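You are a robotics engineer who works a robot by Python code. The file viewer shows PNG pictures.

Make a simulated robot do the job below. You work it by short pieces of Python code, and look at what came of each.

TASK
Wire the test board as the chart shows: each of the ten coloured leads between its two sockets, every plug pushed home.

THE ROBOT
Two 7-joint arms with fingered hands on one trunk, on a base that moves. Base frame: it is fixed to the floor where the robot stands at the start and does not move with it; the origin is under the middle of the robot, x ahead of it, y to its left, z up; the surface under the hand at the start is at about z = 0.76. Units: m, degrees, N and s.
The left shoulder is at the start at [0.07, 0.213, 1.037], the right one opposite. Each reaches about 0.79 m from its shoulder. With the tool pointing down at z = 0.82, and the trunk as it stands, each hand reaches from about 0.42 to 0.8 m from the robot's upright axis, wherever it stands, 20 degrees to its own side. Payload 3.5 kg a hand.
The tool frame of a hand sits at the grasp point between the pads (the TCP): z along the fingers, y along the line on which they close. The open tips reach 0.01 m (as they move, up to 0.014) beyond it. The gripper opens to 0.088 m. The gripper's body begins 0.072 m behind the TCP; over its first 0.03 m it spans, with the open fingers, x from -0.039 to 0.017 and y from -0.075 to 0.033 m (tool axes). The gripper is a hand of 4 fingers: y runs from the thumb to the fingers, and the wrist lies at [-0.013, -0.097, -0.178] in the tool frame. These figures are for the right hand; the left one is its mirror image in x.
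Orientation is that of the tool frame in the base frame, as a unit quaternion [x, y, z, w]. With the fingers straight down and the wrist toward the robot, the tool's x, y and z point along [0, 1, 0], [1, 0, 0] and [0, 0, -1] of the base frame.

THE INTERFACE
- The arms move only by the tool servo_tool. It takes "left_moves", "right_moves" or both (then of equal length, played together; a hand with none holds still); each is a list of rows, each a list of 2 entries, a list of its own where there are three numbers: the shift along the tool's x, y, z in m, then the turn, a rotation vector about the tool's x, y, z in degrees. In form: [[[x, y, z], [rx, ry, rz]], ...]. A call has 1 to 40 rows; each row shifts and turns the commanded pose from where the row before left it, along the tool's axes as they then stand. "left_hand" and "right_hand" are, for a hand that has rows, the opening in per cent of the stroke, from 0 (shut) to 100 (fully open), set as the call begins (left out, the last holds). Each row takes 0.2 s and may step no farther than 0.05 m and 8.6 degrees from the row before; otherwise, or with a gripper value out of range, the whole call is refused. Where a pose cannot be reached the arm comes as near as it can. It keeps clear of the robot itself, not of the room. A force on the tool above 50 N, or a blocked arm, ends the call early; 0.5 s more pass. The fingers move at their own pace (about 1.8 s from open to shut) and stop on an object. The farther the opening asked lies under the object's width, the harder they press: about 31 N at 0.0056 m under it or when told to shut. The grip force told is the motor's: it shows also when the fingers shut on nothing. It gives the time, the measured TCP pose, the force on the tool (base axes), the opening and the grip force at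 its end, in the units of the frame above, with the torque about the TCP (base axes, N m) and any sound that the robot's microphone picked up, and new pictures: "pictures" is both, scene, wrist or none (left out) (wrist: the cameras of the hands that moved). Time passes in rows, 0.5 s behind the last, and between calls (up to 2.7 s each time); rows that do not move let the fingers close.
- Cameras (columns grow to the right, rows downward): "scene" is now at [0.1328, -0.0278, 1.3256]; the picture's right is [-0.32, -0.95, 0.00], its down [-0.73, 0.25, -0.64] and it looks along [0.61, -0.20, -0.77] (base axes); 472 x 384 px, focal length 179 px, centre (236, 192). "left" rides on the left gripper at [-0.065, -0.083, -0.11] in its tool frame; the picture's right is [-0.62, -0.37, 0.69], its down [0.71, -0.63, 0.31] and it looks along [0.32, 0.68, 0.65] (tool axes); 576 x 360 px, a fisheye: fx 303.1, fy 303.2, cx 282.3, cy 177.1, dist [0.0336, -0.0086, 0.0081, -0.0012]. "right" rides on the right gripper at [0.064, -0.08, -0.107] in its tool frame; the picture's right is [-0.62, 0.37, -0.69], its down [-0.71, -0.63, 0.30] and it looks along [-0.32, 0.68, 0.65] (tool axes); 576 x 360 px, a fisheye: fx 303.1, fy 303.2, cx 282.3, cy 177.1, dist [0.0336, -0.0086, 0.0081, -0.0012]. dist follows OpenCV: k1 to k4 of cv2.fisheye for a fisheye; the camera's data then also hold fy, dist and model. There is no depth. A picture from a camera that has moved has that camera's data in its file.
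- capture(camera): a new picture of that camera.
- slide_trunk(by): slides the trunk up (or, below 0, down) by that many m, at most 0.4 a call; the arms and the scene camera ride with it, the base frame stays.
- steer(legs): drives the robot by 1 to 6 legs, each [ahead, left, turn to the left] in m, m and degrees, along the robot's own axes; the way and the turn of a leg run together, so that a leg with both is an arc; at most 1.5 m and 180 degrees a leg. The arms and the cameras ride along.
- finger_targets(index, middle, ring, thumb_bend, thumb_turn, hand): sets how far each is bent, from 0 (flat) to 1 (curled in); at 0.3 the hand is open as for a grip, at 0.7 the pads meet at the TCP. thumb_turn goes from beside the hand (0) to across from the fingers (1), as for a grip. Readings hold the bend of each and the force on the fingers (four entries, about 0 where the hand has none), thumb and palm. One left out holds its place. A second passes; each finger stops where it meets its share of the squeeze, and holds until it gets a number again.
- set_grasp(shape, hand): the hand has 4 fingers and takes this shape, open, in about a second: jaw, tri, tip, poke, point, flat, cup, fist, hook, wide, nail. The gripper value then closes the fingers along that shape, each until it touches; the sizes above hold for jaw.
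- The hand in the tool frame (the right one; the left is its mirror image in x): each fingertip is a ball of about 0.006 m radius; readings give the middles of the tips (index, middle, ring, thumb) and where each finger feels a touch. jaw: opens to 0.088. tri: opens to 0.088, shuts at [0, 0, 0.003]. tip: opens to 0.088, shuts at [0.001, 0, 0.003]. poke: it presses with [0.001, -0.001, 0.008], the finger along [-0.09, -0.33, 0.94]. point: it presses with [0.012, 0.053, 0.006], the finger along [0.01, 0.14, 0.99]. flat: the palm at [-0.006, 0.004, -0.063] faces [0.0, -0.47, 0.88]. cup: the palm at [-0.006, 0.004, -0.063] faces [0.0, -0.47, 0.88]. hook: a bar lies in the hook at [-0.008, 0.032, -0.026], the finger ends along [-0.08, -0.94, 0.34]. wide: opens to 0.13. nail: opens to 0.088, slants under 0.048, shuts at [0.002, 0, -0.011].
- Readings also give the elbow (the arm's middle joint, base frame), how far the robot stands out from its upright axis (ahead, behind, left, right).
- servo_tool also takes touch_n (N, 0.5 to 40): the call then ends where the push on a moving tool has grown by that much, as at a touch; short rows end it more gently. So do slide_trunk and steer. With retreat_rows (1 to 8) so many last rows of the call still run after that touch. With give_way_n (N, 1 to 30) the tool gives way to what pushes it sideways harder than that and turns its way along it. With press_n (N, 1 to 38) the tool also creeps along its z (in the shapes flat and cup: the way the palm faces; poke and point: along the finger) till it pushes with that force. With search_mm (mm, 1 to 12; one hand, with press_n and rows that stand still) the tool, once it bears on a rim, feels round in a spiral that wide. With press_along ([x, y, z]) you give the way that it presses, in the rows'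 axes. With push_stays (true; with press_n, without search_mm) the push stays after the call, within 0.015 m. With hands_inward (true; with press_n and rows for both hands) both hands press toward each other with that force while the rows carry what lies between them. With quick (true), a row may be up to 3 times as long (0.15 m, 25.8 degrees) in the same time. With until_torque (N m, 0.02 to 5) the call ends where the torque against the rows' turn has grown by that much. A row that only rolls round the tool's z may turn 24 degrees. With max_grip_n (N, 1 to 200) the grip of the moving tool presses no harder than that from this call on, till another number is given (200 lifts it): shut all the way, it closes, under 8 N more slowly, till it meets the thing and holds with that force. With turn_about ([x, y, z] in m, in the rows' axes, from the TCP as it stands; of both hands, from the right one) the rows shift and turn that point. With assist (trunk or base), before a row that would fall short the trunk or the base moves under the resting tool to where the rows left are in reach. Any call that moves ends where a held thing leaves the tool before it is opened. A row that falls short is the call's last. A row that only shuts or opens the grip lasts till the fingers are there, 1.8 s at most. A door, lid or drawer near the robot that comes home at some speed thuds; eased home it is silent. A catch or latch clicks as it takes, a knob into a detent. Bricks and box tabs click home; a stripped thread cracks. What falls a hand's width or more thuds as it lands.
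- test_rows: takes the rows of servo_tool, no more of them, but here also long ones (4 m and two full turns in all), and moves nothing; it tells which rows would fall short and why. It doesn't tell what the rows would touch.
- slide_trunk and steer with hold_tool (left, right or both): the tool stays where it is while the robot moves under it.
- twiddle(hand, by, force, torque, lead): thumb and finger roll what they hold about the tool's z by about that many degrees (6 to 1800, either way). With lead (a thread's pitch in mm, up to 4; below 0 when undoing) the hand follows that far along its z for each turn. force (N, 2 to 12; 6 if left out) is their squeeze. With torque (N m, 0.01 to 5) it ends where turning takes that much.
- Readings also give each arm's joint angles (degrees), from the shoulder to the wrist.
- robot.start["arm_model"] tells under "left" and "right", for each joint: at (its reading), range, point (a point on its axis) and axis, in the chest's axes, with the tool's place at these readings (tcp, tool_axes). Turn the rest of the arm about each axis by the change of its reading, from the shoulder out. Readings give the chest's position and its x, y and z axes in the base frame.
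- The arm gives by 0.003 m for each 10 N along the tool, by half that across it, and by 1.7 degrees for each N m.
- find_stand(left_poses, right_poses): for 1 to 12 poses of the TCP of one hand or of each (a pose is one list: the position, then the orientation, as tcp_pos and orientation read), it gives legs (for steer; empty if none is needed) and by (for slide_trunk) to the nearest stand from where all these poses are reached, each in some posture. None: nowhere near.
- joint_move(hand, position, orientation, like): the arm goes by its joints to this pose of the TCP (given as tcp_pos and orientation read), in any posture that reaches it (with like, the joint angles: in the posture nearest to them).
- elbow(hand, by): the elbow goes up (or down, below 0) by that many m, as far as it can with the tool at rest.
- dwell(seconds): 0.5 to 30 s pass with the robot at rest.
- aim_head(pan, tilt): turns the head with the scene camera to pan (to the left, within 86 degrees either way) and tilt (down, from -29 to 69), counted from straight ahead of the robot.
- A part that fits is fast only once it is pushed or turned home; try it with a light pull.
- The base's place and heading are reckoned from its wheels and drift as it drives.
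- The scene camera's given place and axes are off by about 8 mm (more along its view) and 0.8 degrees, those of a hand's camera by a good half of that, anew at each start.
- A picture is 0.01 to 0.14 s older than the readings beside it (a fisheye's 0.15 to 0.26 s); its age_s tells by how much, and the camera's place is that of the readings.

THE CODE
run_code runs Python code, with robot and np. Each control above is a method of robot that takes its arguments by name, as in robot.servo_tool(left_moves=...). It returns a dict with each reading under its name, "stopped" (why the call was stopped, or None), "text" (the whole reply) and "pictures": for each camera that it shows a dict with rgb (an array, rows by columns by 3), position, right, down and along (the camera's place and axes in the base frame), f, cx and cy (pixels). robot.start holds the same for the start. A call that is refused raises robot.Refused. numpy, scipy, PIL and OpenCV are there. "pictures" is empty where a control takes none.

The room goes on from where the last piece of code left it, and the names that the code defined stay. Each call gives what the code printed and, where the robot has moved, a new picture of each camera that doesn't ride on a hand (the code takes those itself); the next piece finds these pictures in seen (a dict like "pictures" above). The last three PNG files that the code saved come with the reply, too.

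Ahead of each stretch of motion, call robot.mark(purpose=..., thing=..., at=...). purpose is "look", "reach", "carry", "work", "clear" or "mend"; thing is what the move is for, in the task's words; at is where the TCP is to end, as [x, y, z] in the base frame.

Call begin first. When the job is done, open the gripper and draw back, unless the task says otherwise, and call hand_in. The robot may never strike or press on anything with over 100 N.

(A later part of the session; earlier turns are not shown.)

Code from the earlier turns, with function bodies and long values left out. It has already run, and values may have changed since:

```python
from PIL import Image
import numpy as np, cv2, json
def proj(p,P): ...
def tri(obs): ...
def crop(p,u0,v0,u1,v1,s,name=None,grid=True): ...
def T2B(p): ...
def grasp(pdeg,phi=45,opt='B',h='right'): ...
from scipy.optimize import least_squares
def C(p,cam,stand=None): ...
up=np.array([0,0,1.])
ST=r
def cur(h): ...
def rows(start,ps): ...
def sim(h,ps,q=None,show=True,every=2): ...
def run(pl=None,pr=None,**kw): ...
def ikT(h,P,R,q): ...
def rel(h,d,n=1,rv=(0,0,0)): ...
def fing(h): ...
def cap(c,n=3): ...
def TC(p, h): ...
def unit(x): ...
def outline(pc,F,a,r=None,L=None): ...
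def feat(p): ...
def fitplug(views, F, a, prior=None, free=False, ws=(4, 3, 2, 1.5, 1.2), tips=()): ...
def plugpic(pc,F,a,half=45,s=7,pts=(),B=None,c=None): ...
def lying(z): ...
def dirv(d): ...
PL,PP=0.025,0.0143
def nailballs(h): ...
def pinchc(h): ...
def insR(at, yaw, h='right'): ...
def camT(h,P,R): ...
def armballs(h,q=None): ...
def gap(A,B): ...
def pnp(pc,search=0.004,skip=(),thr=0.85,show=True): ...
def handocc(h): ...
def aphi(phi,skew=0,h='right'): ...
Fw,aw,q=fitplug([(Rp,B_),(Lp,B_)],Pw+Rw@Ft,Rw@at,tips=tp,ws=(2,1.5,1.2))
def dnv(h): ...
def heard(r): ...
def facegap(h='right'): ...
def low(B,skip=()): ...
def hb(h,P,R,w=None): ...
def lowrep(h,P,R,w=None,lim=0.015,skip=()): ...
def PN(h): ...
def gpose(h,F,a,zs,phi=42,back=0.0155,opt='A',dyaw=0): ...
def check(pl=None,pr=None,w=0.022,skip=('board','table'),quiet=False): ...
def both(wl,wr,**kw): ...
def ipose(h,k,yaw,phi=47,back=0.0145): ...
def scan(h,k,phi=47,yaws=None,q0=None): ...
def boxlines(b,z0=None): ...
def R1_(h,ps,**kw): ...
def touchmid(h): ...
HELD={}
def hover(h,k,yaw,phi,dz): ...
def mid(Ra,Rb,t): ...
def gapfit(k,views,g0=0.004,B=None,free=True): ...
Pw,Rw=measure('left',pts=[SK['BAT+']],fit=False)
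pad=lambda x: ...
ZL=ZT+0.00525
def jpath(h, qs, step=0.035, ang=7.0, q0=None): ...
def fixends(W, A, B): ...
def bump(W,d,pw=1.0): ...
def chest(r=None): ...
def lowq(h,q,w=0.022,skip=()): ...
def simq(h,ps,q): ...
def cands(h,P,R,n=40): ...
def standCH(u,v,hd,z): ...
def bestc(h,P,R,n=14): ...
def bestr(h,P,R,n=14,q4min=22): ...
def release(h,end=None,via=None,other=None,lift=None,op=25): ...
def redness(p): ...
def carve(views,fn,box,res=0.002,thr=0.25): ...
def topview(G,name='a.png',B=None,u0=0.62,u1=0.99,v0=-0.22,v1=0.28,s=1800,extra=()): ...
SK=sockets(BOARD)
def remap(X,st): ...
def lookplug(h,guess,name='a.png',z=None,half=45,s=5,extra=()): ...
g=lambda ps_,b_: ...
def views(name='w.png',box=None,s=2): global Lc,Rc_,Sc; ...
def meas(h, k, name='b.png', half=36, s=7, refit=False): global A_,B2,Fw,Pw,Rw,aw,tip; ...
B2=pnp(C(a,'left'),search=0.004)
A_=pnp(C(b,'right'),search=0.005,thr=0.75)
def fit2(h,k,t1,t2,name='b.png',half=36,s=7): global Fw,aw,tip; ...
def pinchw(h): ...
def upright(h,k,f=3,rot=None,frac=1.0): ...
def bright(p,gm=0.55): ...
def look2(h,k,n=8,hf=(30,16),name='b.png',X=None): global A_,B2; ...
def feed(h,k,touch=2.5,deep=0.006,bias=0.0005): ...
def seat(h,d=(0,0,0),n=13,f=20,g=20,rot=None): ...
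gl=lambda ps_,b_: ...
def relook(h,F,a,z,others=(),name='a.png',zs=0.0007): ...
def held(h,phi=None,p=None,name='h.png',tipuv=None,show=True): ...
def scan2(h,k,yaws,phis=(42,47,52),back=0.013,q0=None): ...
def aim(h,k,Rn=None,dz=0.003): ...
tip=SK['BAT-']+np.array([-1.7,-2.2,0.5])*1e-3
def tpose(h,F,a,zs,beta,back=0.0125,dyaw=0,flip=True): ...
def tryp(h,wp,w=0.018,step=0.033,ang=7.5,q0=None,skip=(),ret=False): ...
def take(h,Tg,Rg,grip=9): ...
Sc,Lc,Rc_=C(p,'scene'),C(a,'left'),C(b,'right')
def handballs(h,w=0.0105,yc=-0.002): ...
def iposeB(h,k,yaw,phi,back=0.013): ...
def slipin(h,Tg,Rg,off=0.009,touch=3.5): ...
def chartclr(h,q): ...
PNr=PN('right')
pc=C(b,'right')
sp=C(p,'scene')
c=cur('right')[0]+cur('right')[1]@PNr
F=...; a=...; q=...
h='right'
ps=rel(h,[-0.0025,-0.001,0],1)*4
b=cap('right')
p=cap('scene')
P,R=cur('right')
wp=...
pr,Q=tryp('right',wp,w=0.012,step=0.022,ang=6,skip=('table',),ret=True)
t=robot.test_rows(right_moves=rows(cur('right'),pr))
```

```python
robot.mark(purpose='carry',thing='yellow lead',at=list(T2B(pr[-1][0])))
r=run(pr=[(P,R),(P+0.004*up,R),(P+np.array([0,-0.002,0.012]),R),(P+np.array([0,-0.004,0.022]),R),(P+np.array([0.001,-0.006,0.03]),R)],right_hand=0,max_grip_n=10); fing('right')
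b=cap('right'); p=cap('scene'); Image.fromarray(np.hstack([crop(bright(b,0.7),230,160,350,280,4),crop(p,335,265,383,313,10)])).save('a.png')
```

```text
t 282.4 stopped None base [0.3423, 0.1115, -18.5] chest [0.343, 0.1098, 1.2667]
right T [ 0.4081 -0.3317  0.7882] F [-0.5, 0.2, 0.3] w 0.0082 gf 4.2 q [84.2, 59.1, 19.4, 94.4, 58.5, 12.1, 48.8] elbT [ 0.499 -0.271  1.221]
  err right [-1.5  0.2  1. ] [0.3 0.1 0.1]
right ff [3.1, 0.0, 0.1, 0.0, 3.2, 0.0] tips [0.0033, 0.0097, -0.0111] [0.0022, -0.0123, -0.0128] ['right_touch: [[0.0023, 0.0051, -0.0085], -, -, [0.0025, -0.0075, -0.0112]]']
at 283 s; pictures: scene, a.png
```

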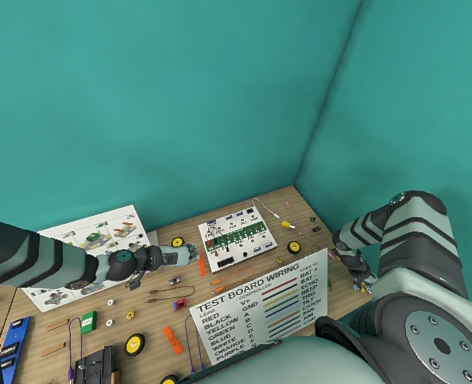

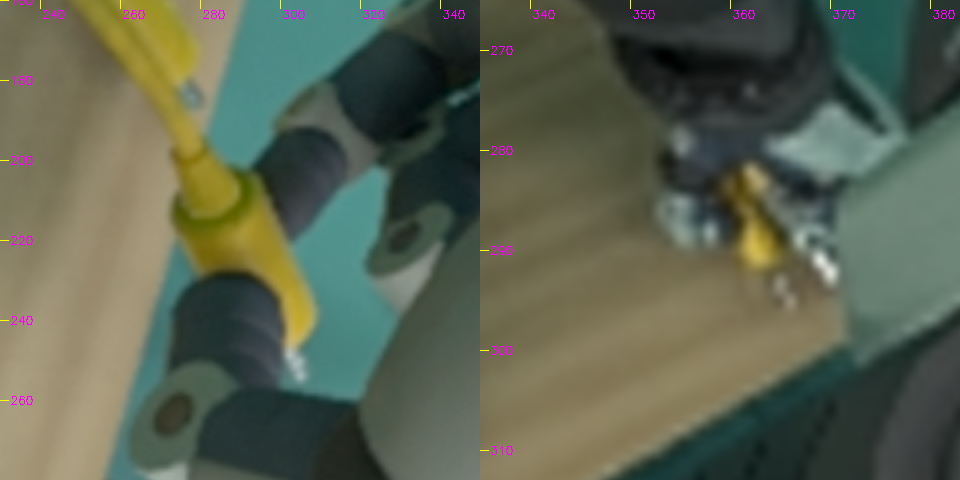

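```python
P,R=cur('right')
wp=[(P,R),(np.array([0.435,-0.348,0.85]),g(-15,-18)),(np.array([0.51,-0.345,0.96]),g(0,0)),(np.array([0.61,-0.325,1.07]),g(22,15)),(np.array([0.70,-0.26,1.125]),g(50,28)),(np.array([0.765,-0.18,1.13]),g(70,34)),(np.array([0.785,-0.15,1.125]),g(75,35))]
pr,Q=tryp('right',wp,w=0.012,step=0.021,ang=6,skip=('table',),ret=True)
r=run(pr=pr); fing('right'); print(heard(r))
def swing(n=5,boxs=(230,130,330,240),boxr=(0,100,400,360),boxl=(200,100,420,300)):
    global Sc,Lc,Rc_
    I={c:[] for c in ('scene','right','left')}
    for i in range(n):
        for c in I: I[c].append(cap(c,1))
    o={}
    for c in I:
        x=np.array([p['rgb'] for p in I[c]],float); m=np.median(x,0); k=np.abs(x-m).sum(-1).argmax(0); p=dict(I[c][-1]); p['rgb']=np.take_along_axis(x,k[None,...,None],0)[0].astype(np.uint8); o[c]=C(p,c)
    Sc,Lc,Rc_=o['scene'],o['left'],o['right']; ims=[crop(p,*b_,480/(b_[3]-b_[1]))[:479] for p,b_ in ((Sc,boxs),(Rc_,boxr),(Lc,boxl))]; Image.fromarray(np.hstack(ims)).save('a.png')
swing(3)
```

```text
31 rows {'chart': 0.032, 'rwall': 0.041} {} end [156.  33. -26. 112. -29.  -7.  -7.] lim [  1.  49.  96.  11.   8.  81. 124.] dq 18 
t 289.6 stopped None base [0.3423, 0.1115, -18.5] chest [0.3429, 0.11, 1.2656]
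right T [ 0.7897 -0.1504  1.1242] F [0.0, 0.3, -0.3] w 0.0073 gf 4.2 q [147.7, 20.6, -36.0, 110.5, -47.1, -2.6, 0.2] elbT [ 0.515 -0.142  1.483]
  err right [ 4.7 -0.4 -0.8] [-0.2 -0.  -0.4]
right ff [3.1, 0.0, 0.0, 0.1, 3.3, 0.0] tips [0.0029, 0.0083, -0.0113] [0.0019, -0.0114, -0.0111] ['right_touch: [[0.0023, 0.0039, -0.0085], -, -, [0.0035, -0.0073, -0.0108]]']
[]
at 291 s; pictures: scene, a.png
```

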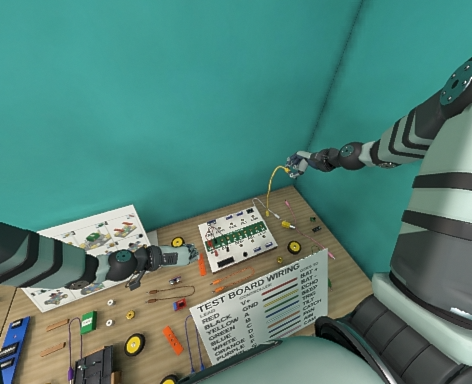

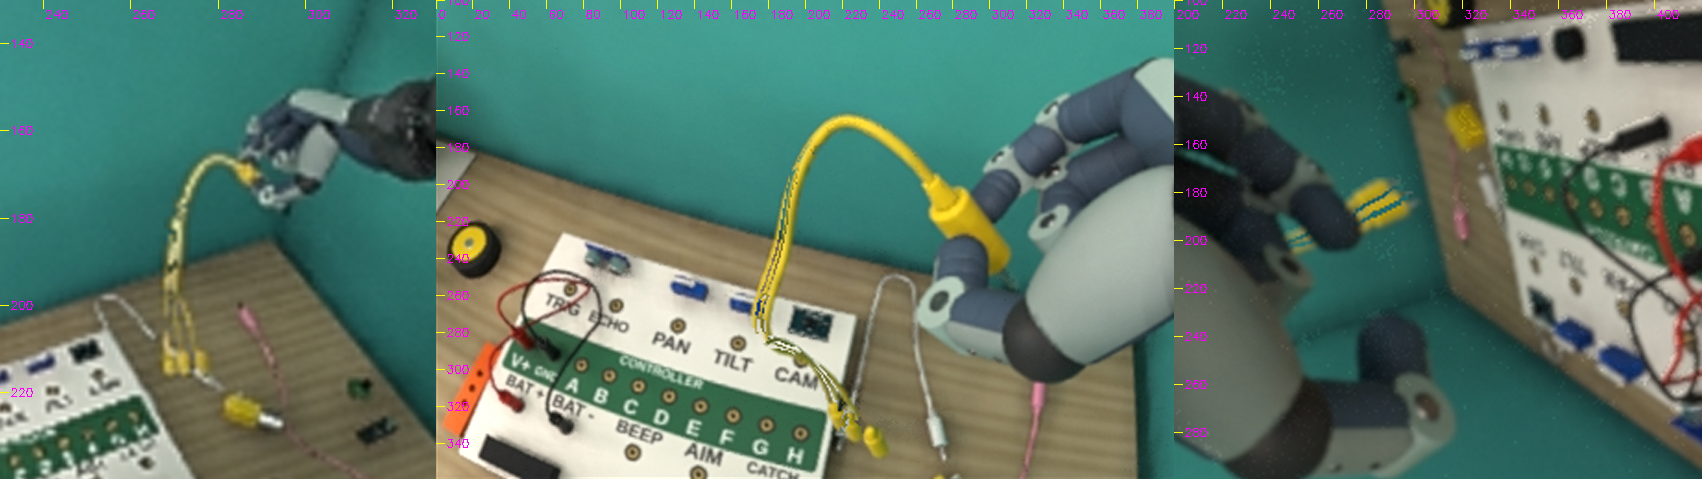

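```python
X,e=tri([(Sc,272,213),(Rc_,228,331),(Lc,285,184)]); P,R=cur('right'); print(X,e,X-P)
def outline2(pc,F,a):  # body outline plus the rims of both ends
    return outline(pc,F,a)
b=cap('right',4); p=cap('scene',4); Image.fromarray(np.hstack([crop(b,240,170,340,270,6),crop(p,275,150,315,190,15)])).save('a.png')
```

```text
[ 0.78646633 -0.13641617  0.88421583] [array([ 0.2, -0.2]), array([-0.7,  0.7]), array([0.3, 0.4])] [-0.00325173  0.01398754 -0.23998417]
at 293 s; pictures: a.png
```

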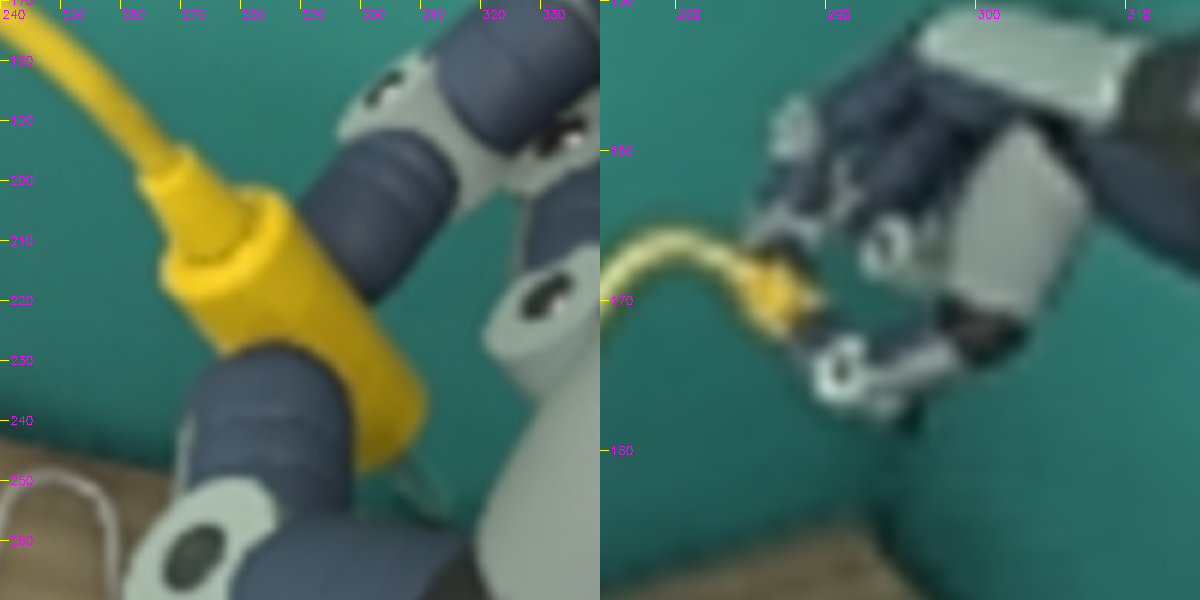

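```python
def heldB(h,p=None,tipuv=None,phi=None,name='h.png'):
    p=p or cap(h); t=np.array(ST[h+'_fingertips']); ln=unit(t[0]-t[3]); c=touchmid(h); c=pinchc(h) if c is None else (c+pinchc(h))/2
    if phi is None: F,a=HELD[h][:2]
    else: a=aphi(180-phi,0,h); F=c+0.016*a
    b=nailballs(h); b[:,1]+=c[1]+0.004; pc=TC(p,h)
    pr=lambda F,a:[((F-((F-c)@a)*a)-c)@ln/0.0005,(a@ln)/0.1]
    F,a,q=fitplug([(pc,b)],F,a,pr,ws=(6,5,4,3,2,1.5,1.2),tips=[(pc,*tipuv)] if tipuv else ())
    f=F-c; n=unit(np.cross(ln,a)); n=n*np.sign(n[2]); HELD[h]=(F,a,c)
    print('phiB %.1f skew %.1f off %.1f along %.1f'%(np.degrees(np.arctan2(a[2],abs(a[0]))),np.degrees(np.arcsin(a[1])),f@n*1e3,f@a*1e3),q)
    im=plugpic(pc,F,a,45,6,B=b,c=proj(pc,c+0.004*a),pts=[F-PL*a,F-(PL+0.008)*a])
    if name: Image.fromarray(im).save(name)
heldB('right',b,(315,257.3),phi=22)
```

```text
phiB 9.4 skew 1.3 off 0.1 along 12.5 [(14, 14)]
at 293 s; pictures: h.png
```

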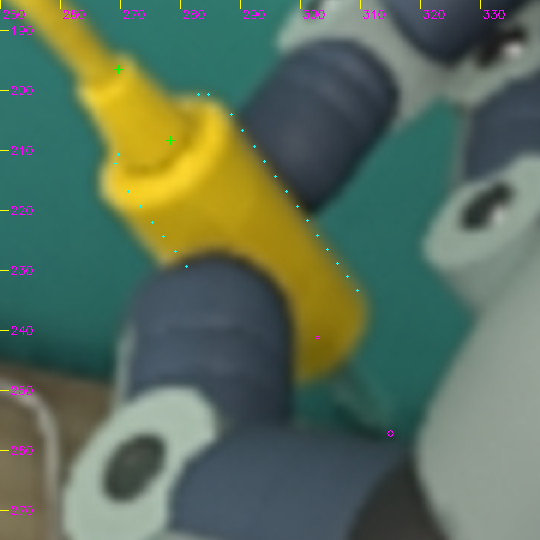

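```python
F,a,c=HELD['right']; t=np.array(ST['right_fingertips']); ln=unit(t[0]-t[3]); bb=nailballs('right'); bb[:,1]+=c[1]+0.004; pcT=TC(b,'right')
for PRx in (0.00525,0.0058):
    PR=PRx
    F1,a1,q=fitplug([(pcT,bb)],F+np.array([0,-0.0005,0]),a,lambda F,a:[((F-((F-c)@a)*a)-c)@ln/0.0007,(a@ln)/0.1],free=True,ws=(4,3,2,1.5,1.2),tips=[(pcT,315,257.3)])
    print(np.round(F1,4),np.round(a1,3),'phi %.1f'%np.degrees(np.arctan2(a1[2],-a1[0])),'along',(F1-c)@a1,q)
PR=0.00525
# hand-picked points: rear centre, relief end, pin tip
def fitpts(pc,pts,F,a,prior):
    def res(x):
        F_=x[:3]; a_=unit(x[3:6]); return np.concatenate([(proj(pc,F_+s_*a_)-np.array(uv))/0.4 for s_,uv in pts]+[np.array(prior(F_,a_)),[np.linalg.norm(x[3:6])-1]])
    s=least_squares(res,np.r_[F,a],x_scale=[1e-3]*3+[0.05]*3); return s.x[:3],unit(s.x[3:6]),np.round(s.fun,1)
F1,a1,e=fitpts(pcT,[(PP,(315,257.3)),(-PL,(276.8,210.3)),(-PL-0.008,(267.5,197.8))],F,a,lambda F,a:[((F-((F-c)@a)*a)-c)@ln/0.0005,(a@ln)/0.1])
print(np.round(F1,4),np.round(a1,3),'phi %.1f'%np.degrees(np.arctan2(a1[2],-a1[0])),'along',(F1-c)@a1,e)
```

```text
r,L [0.00601876 0.03060115]
[-0.0142  0.0009 -0.0047] [-0.958  0.138  0.25 ] phi 14.6 along 0.017965019492900934 [(19, 19)]
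r,L [0.00601889 0.03067364]
[-0.0143  0.0009 -0.0047] [-0.958  0.139  0.251] phi 14.7 along 0.018030273268048413 [(19, 19)]
[-0.0101 -0.0012 -0.0074] [-0.989  0.036  0.141] phi 8.1 along 0.013040807367148058 [ 0.   0.2 -0.2 -1.4  0.2  1.2 -0.1 -0.2  0. ]
at 293 s; pictures: none, as the robot has not moved
```

```python
a1=unit([-0.975,0.08,0.2]); HELD['right']=(c+0.0155*a1,a1,c)
def hoverB(h,k,yaw,phi,dz):
    F,a,c=HELD[h]; R=grasp(yaw,90-phi,'A',h); return SK[k]+dz*up-R@(F+PP*a),R
Ph,Rh=hoverB('right','A',75,33,0.012); print(Ph,lowrep('right',Ph,Rh,0.012,lim=0.03)); P,R=cur('right')
wp=[(P,R),(np.array([0.825,-0.10,1.095]),g(73,37)),(np.array([0.835,-0.06,1.045]),g(72,40)),(np.array([0.825,-0.005,0.96]),g(72,47)),(np.array([0.80,0.03,0.875]),g(74,54)),(Ph+np.array([0.0,-0.045,0.010]),Rh),(Ph+0.006*up,Rh)]
pr,Q=tryp('right',wp,w=0.012,step=0.017,ang=4,ret=True); pr+=[(Ph+0.003*up,Rh),(Ph,Rh),(Ph,Rh)]; check(pr=pr,w=0.012)
```

```text
[0.79266334 0.12065595 0.82767365] {'board': (0.022, 44), 'BAT+': (0.025, 17), 'GND': (0.01, 15), 'BAT-': (0.017, 20)}
27 rows {'chart': 0.043} {'GND': 0.012} end [ 78.  12.   8.  84. -55.  39.  -6.] lim [ 24.  35. 113.  35.  24.  76. 165.] dq 4 
right 30 rows; near: {'chart': 0.043, 'GND': 0.01} end q [ 77.  12.   9.  82. -55.  39.  -6.] 
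arm gap 0.118
at 293 s; pictures: none, as the robot has not moved
```

```python
robot.mark(purpose='carry',thing='yellow lead, first plug to A',at=list(T2B(Ph)))
r=run(pr=pr); fing('right'); print(heard(r),chartclr('right',np.array(r['right_joint angles']))); views(box=(180,185,300,275)); meas('right','A')
```

```text
t 299.8 stopped None base [0.3423, 0.1115, -18.5] chest [0.343, 0.1099, 1.2666]
right T [0.7891 0.1213 0.8262] F [0.3, -0.2, 1.8] w 0.005 gf 4.5 q [76.5, 11.9, 8.4, 83.0, -56.0, 39.6, -7.4] elbT [ 0.627 -0.089  1.171]
  err right [-3.6  0.7 -1.5] [-0.3 -0.1  0.1]
right ff [4.9, 0.1, 0.1, 0.0, 4.9, 0.1] tips [0.0031, 0.0082, -0.0106] [0.0017, -0.011, -0.0105] ['right_touch: [[0.0021, 0.0046, -0.0072], -, -, [0.0019, -0.0069, -0.0093]]']
[] (0.042, 11, array([ 0.636, -0.072,  1.012,  0.045]))
pnp 1 rms 0.01 [-0.3  0.6  0.4] [-0.04 -0.05  0.04]
pnp 4 rms 0.12 [ 0.5  0.6 -1.2] [-0.13 -0.03 -0.03]
tip rel socket mm [-4.1  0.7  9.7] axis [-0.017 -0.374 -0.927] pose diff [-0.5  0.1 -0.9]
at 300 s; pictures: scene, w.png, b.png
```

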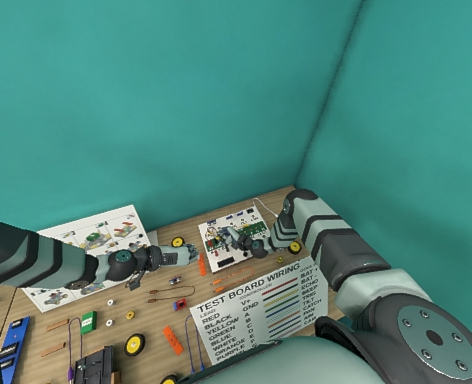

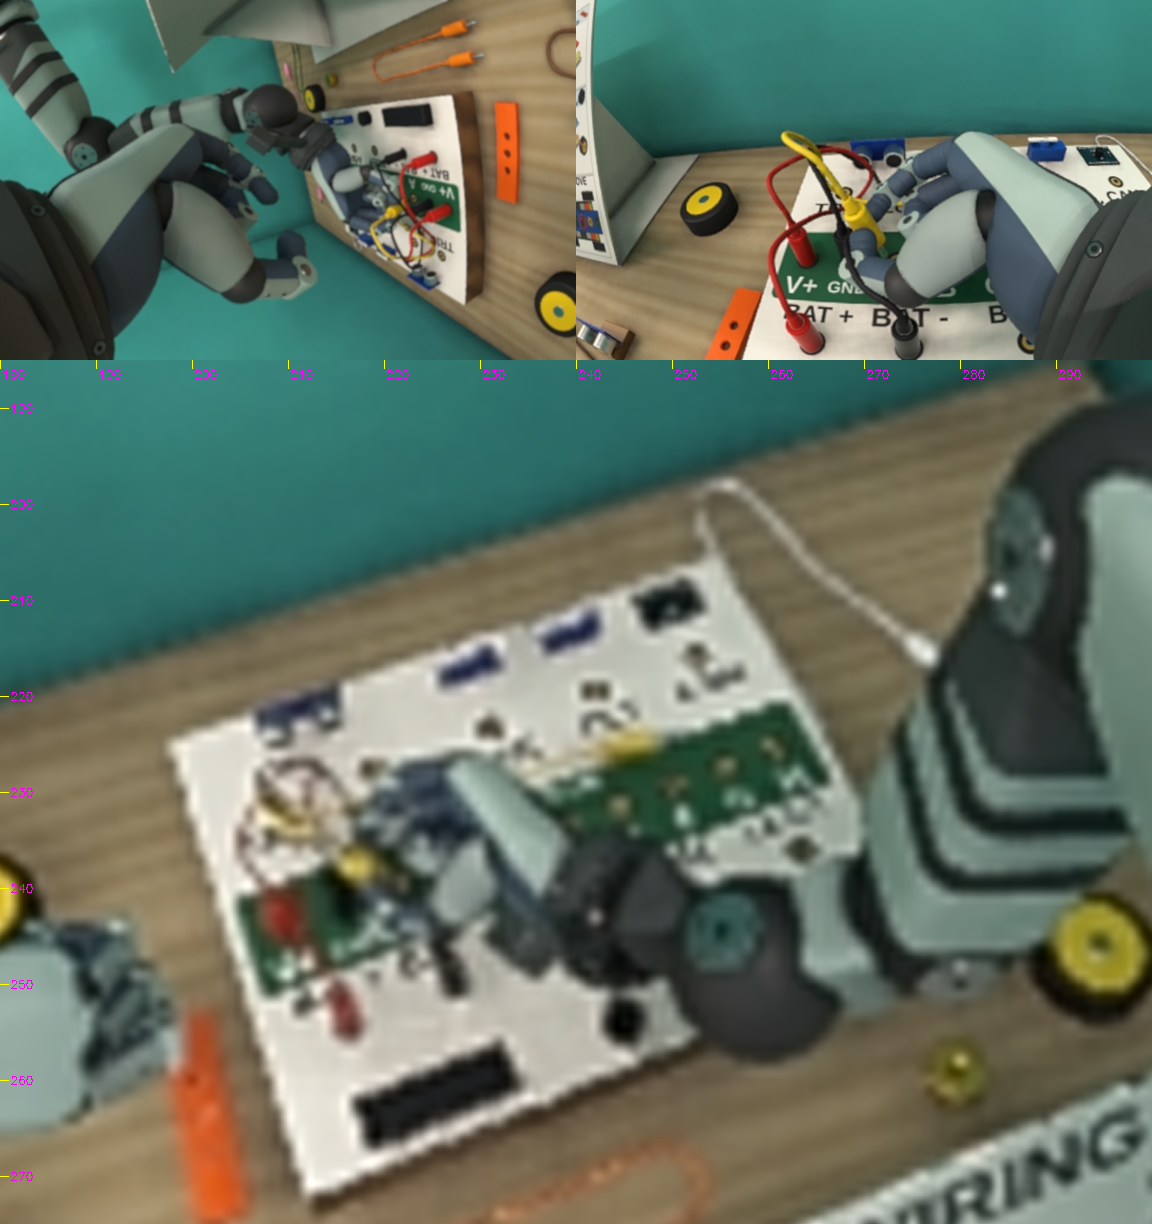

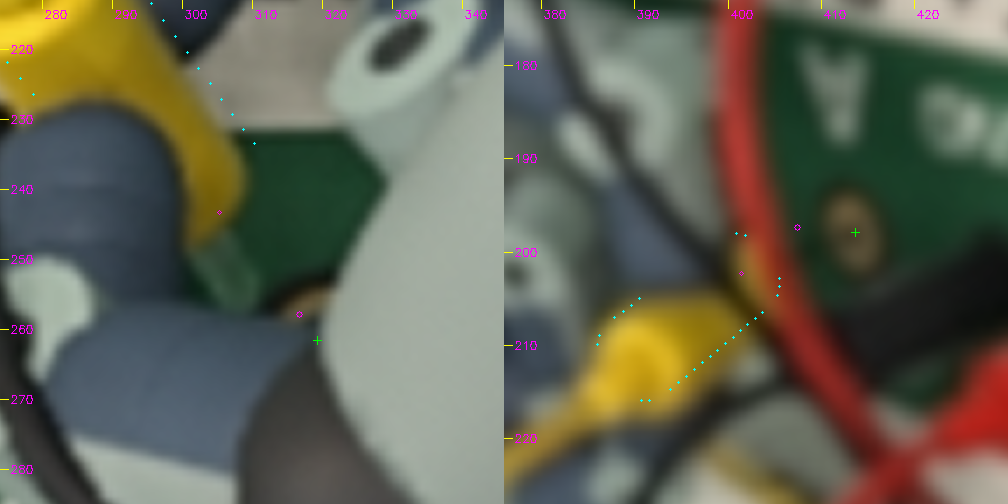

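```python
P,R=cur('left'); Pn=np.array([0.722,0.222,0.872]); Rn=insR(aphi(45,0,'left'),-30)
pl=tryp('left',[(P,R),(Pn,Rn)],step=0.025); print(gap(armballs('left',ikT('left',Pn,Rn,np.array(ST['left_joint angles']))[0]),armballs('right')))
robot.mark(purpose='look',thing='pin of the yellow plug over A',at=list(T2B(Pn)))
r=run(pl=pl+[pl[-1]]); meas('right','A',name='h.png'); look2('right','A',n=5,name='a.png',X=tip,hf=(36,22))
```

```text
6 rows {} {} end [  96.   13.    7.  105.  -48.   10. -154.] lim [ 55.  36. 140.  24.  36. 105.  18.] dq 4 
0.10195827860983621
t 301.5 stopped None base [0.3423, 0.1115, -18.5] chest [0.343, 0.1098, 1.2666]
left T [0.7217 0.2231 0.8744] F [-0.1, 0.9, -0.4] w 0.0228 gf 0.0 q [96.4, 13.0, 6.5, 106.0, -48.7, 9.5, -154.6] elbT [0.669 0.456 1.269]
  err left [-0.3  1.1  2.4] [-0.3 -0.2 -0.2]
pnp 1 rms 0.01 [-0.5  0.7  0.5] [-0.04 -0.07  0.05]
pnp 5 rms 0.13 [ 0.2  1.  -1.5] [-0.03 -0.   -0.03]
tip rel socket mm [-4.2  0.9  9.5] axis [-0.016 -0.374 -0.927] pose diff [-0.4  0.4 -1. ]
pnp 1 rms 0.01 [-0.5  0.7  0.5] [-0.04 -0.07  0.05]
pnp 5 rms 0.14 [ 0.2  1.1 -1.5] [-0.04 -0.   -0.03]
at 302 s; pictures: scene, h.png, a.png
```

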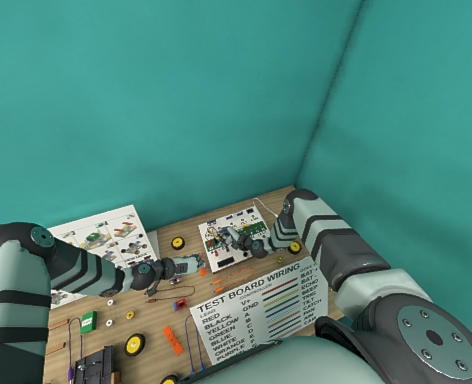

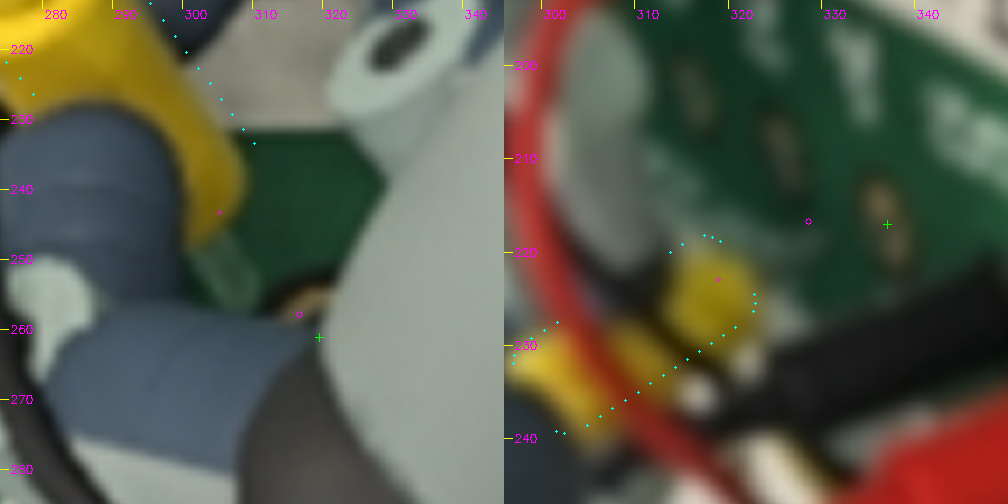

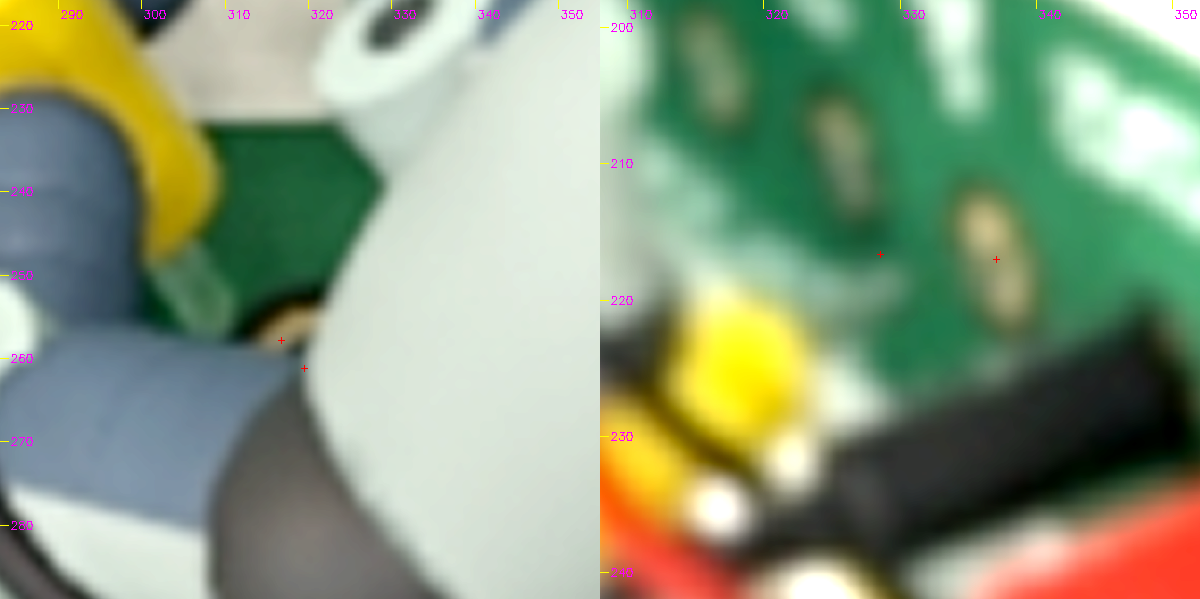

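```python
PR=0.0056
def fit2b(h,k,t1,t2,name='b.png',half=36,s=7):
    global Fw,aw,tip
    X,e=tri([(A_,*t1),(B2,*t2)]); F,a,c=HELD[h]; cw=pinchw(h); a0=unit(X-cw); B_=handocc(h)
    Fw,aw,q=fitplug([(A_,B_),(B2,B_)],X-PP*a0,a0,ws=(2,1.5,1.2),tips=[(A_,*t1),(B2,*t2)],prior=lambda F,a:list((F-((F-cw)@a)*a-cw)/0.001)); tip=Fw+PP*aw
    b=Rw.T@aw; print('tri',np.round((X-SK[k])*1e3,1),e,'fit tip',np.round((tip-SK[k])*1e3,1),'axis',np.round(aw,3),np.round(a0,3),'phi %.1f skew %.1f'%(np.degrees(np.arctan2(b[2],abs(b[0]))),np.degrees(np.arcsin(b[1]))),'along %.1f'%((Fw-cw)@aw*1e3),q)
    HELD[h]=(Rw.T@(Fw-Pw),b,Rw.T@(cw-Pw))
    ims=[plugpic(p,Fw,aw,hf,s*half/hf,B=B_,pts=[SK[k]],c=proj(p,Fw-0.003*aw)) for p,hf in ((A_,half*1.25),(B2,half*0.75))]; n=min(i.shape[0] for i in ims)
    Image.fromarray(np.hstack([i[:n] for i in ims])).save(name)
fit2b('right','A',(310,258.3),(330,218.5))
```

```text
tri [-4.   4.8  9.6] [array([-0.1, -0.8]), array([ 0.1, -0.4])] fit tip [-4.4  4.7  9.4] axis [-0.038 -0.29  -0.956] [-0.023 -0.261 -0.965] phi 16.2 skew 2.2 along 13.7 [(3, 3), (13, 13)]
at 302 s; pictures: b.png
```

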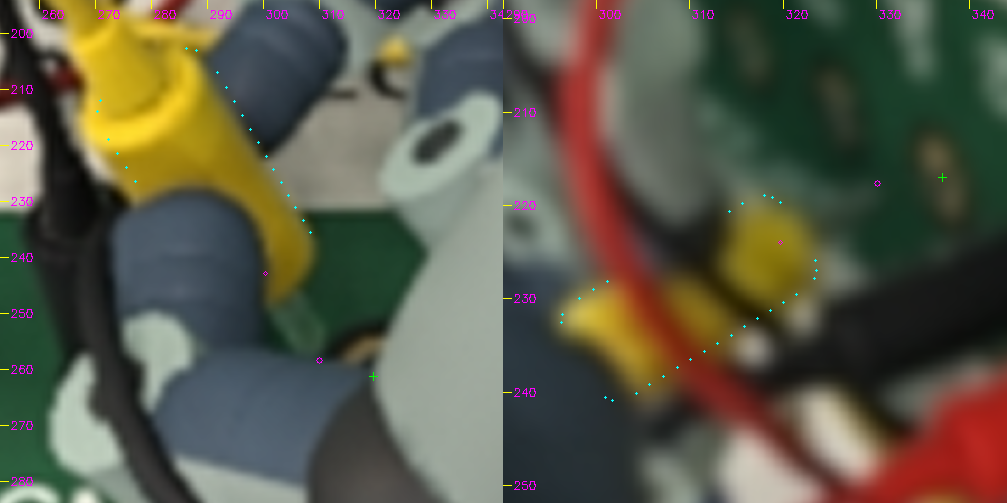

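```python
ps=aim('right','A',dz=0.003); print(lowrep('right',*ps[-1],0.012,lim=0.03)); Pi,Ri=iposeB('right','A',75,50)
robot.mark(purpose='work',thing='yellow lead, first plug into A',at=list(T2B(Pi)))
r=run(pr=ps); fing('right'); meas('right','A',name='h.png'); look2('right','A',n=5,name='a.png',X=tip,hf=(24,16))
```

```text
{'board': (0.014, 44), 'BAT+': (0.027, 17), 'GND': (0.011, 15), 'BAT-': (0.012, 20)}
t 302.9 stopped None base [0.3423, 0.1115, -18.5] chest [0.3432, 0.1099, 1.2665]
right T [0.7931 0.116  0.82  ] F [-1.0, -0.7, -0.1] w 0.005 gf 4.2 q [75.4, 12.2, 8.5, 80.3, -55.5, 38.5, -6.1] elbT [ 0.628 -0.088  1.164]
  err right [-0.1 -0.1  0.3] [ 0.  -0.1 -0.2]
right ff [4.9, 0.0, 0.1, 0.1, 4.8, 0.0] tips [0.0031, 0.0082, -0.0106] [0.0019, -0.0106, -0.0121] ['right_touch: [[0.003, 0.0037, -0.0083], -, -, [0.0022, -0.007, -0.0092]]']
pnp none
pnp 4 rms 0.14 [-0.2  1.1 -1.9] [-0.03 -0.03  0.03]
tip rel socket mm [-0.  -1.1  4.1] axis [-0.036 -0.29  -0.956] pose diff [-0.2 -0.2 -0.2]
pnp 1 rms 0.01 [-0.5  0.3  0.5] [-0.02 -0.07  0.02]
pnp 4 rms 0.11 [-0.2  1.1 -1.9] [-0.04 -0.03  0.03]
at 303 s; pictures: scene, h.png, a.png
```

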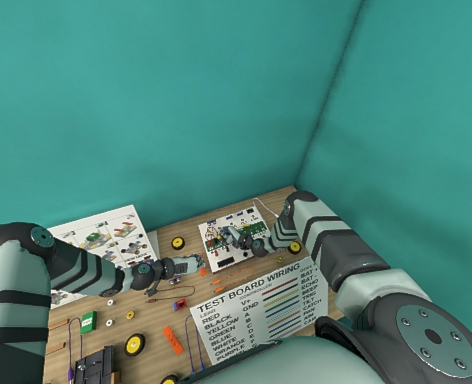

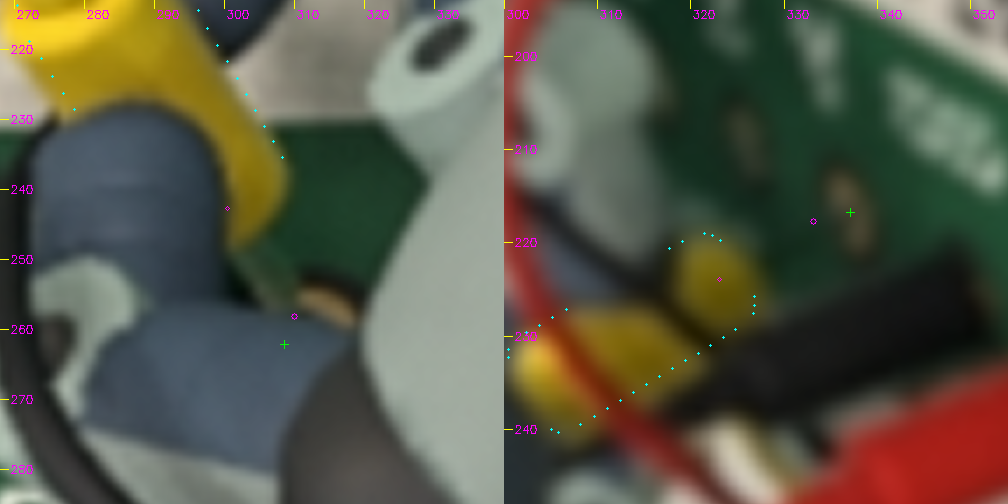

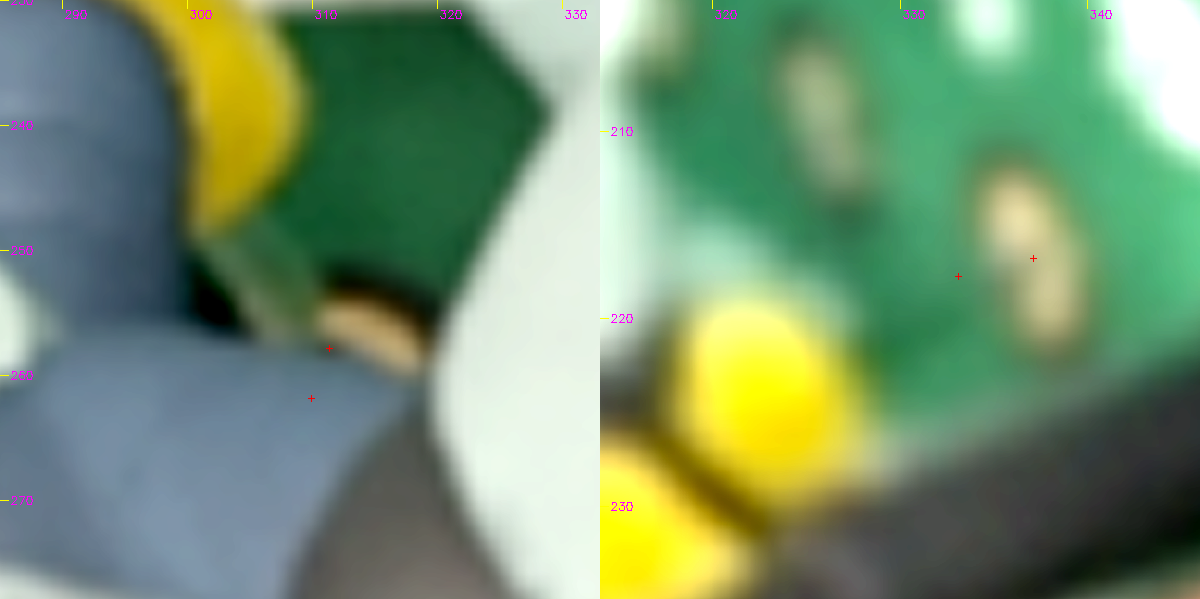

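```python
tip=SK['A']+np.array([0,-1.0,3.0])*1e-3
feed('right','A',touch=2,deep=0.007,bias=0.0003); meas('right','A',name='h.png'); look2('right','A',n=4,name='a.png',hf=(24,16))
```

```text
t 305.7 stopped stopped in row 12 (right hand): the force on the tool changed by as much as was asked; the commanded pose now lies on the row's line, as far along as the tool got base [0.3423, 0.1115, -18.5] chest [0.3433, 0.1099, 1.2665]
right T [0.7937 0.1165 0.8129] F [-0.6, -0.9, 0.3] w 0.0057 gf 5.4 q [74.1, 11.9, 8.7, 78.6, -55.1, 38.3, -5.5] elbT [ 0.623 -0.085  1.159]
  err right [ 0.6 -0.2  1.9] [-0.   0.1  0.1]
tip rel socket mm [ 0.6 -0.5 -4.1] F [-0.6, -0.9, 0.3]
right ff [6.0, 0.0, 0.0, 0.0, 6.5, 0.0] tips [0.0031, 0.0082, -0.0106] [0.0019, -0.0106, -0.0121] ['right_touch: [[0.0024, 0.0039, -0.0077], -, -, [0.0012, -0.0078, -0.01]]']
pnp none
pnp 3 rms 0.09 [-0.3  1.1 -1.4] [-0.04 -0.02  0.03]
tip rel socket mm [ 0.6 -0.4 -2.8] axis [-0.038 -0.291 -0.956] pose diff [-0.2  0.1 -0.1]
pnp 1 rms 0.01 [-0.1  0.4  0.1] [-0.03 -0.02  0.03]
pnp 3 rms 0.12 [-0.3  1.2 -1.4] [-0.05 -0.01  0.02]
at 307 s; pictures: scene, h.png, a.png
```

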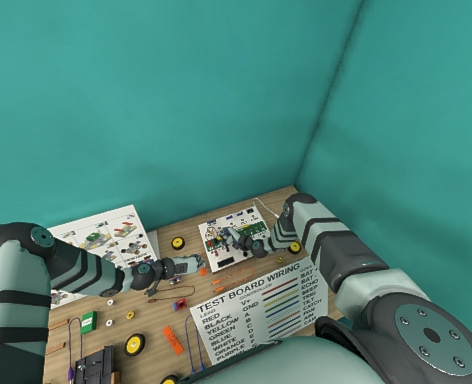

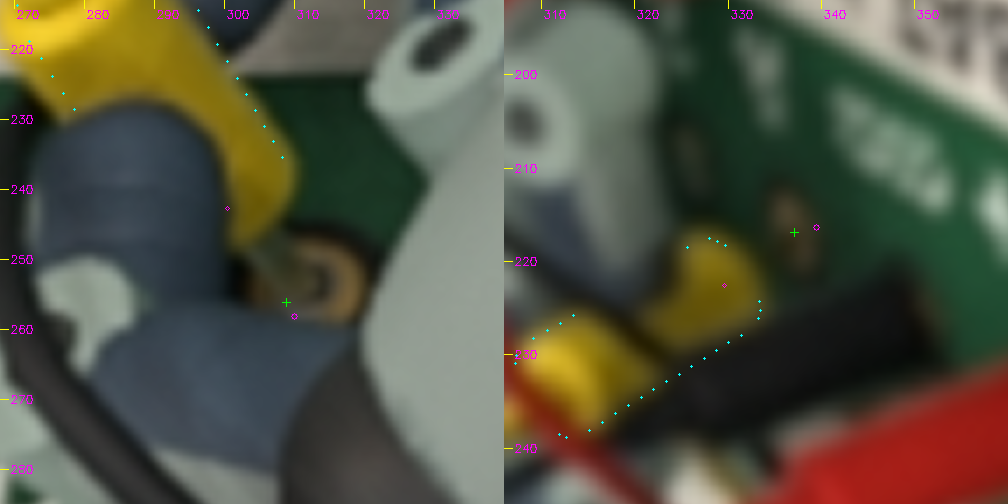

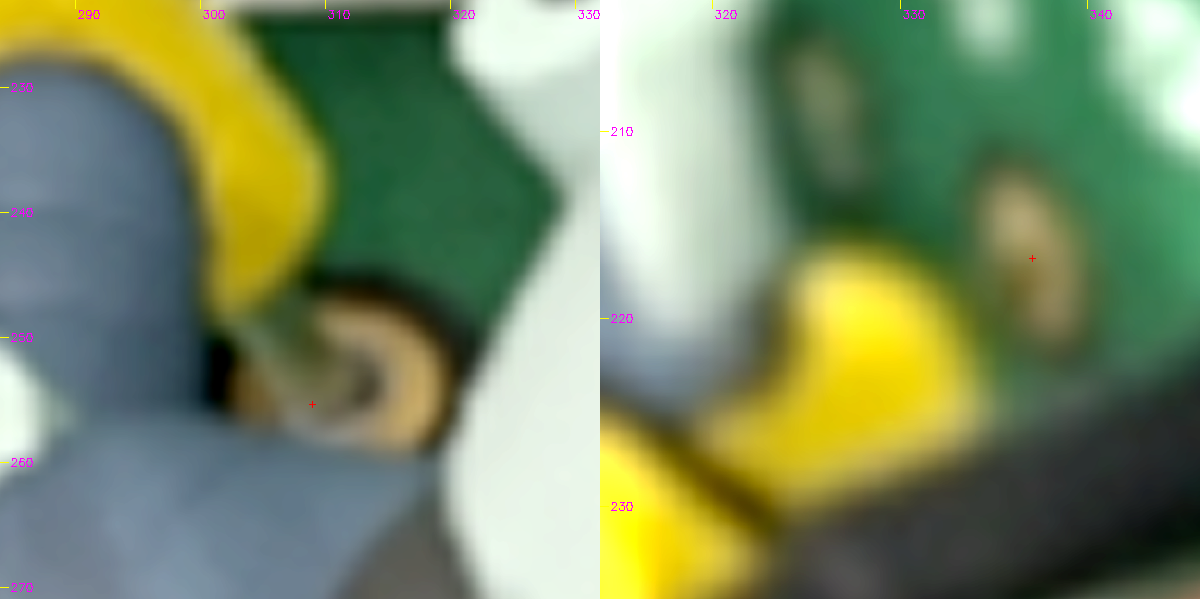

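```python
r=upright('right','A',f=3,rot=grasp(75,42,'A','right')); meas('right','A',name='h.png'); print('pinch rel socket',np.round((pinchw('right')-SK['A'])*1e3,1))
```

```text
pinch offset mm [-1.7 -7.8  0. ] height 24.0 by touch [ -1.4  -7.  -24.2]
t 308.9 stopped None base [0.3423, 0.1115, -18.5] chest [0.3432, 0.11, 1.2666]
right T [0.7904 0.1064 0.8099] F [1.7, 0.4, 2.3] w 0.0057 gf 9.9 q [84.1, 10.1, 10.3, 89.8, -34.9, 42.5, -3.1] elbT [ 0.64  -0.076  1.209]
  err right [-1.1 -0.4 -1.6] [0.  0.1 0.1]
right ff [9.8, 0.1, 0.1, 0.1, 8.8, 0.0] tips [0.0028, 0.0087, -0.0099] [0.0022, -0.0108, -0.0112] ['right_touch: [[-0.0002, 0.0047, -0.0056], -, -, [0.0015, -0.0065, -0.0084]]']
[] mean F (T) [1. 1. 2.]
pnp none
pnp 3 rms 0.13 [-0.2  1.3 -2.1] [-0.06  0.02  0.05]
tip rel socket mm [ -2.8 -15.1  -1.8] axis [-0.099 -0.518 -0.85 ] pose diff [ 0.9 -0.1 -0.5]
pinch rel socket [ 0.4 -1.  21.1]
at 309 s; pictures: scene, h.png
```

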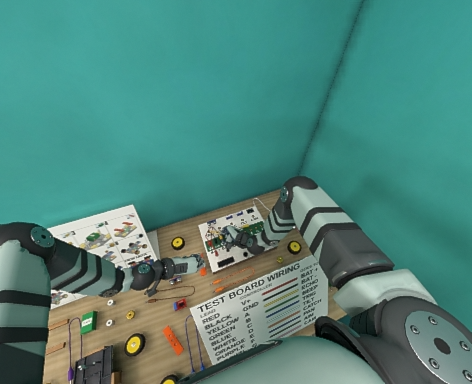

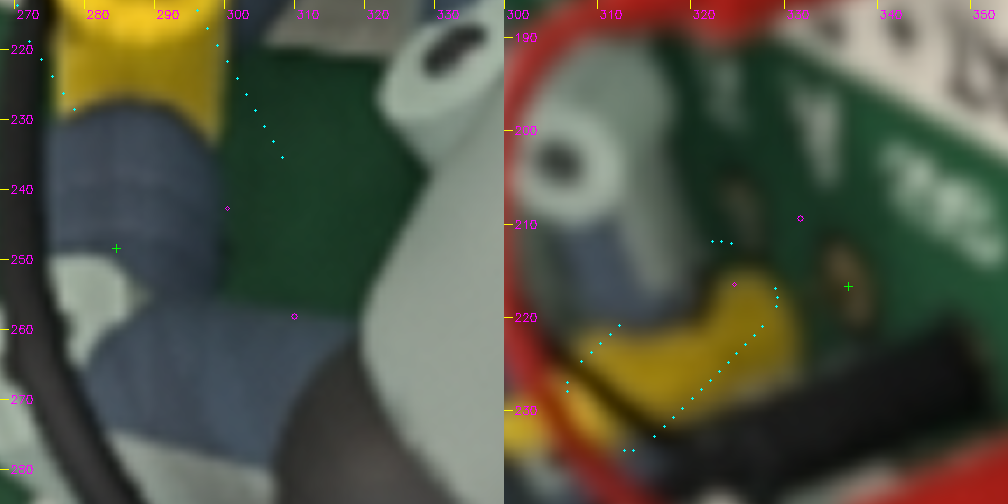

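```python
r=seat('right',[0.0004,0.0006,0],n=13,f=23,g=30,rot=grasp(75,37,'A','right')); meas('right','A',name='h.png'); print('pinch rel socket',np.round((pinchw('right')-SK['A'])*1e3,1))
```

```text
t 311.7 stopped None base [0.3423, 0.1115, -18.5] chest [0.3403, 0.1111, 1.2657]
right T [0.792  0.1031 0.797 ] F [-5.1, -2.5, 22.7] w 0.0069 gf 30.5 q [83.6, 8.9, 12.1, 88.1, -27.2, 42.8, -1.0] elbT [ 0.64  -0.068  1.207]
  err right [  1.4  -3.  -12.5] [ 0.5 -0.6  0. ]
right ff [31.0, 0.0, 0.0, 0.1, 35.5, 0.0] tips [0.0024, 0.0076, -0.0104] [0.0043, -0.012, -0.0124] ['right_touch: [[0.0017, 0.004, -0.0063], -, -, [0.0022, -0.0067, -0.0059]]']
['heard: snap'] moved mm [  1.7  -3.3 -12.9] F (T) [-4.2 -3.8 22.7]
pnp none
pnp 2 rms 0.06 [-0.2  0.2 -3.1] [-0.01 -0.04 -0.03]
tip rel socket mm [ -2.3 -19.1 -12.8] axis [-0.11  -0.582 -0.806] pose diff [-0.   0.2 -0.1]
pinch rel socket [ 0.7 -2.2  9.5]
at 312 s; pictures: scene, h.png
```

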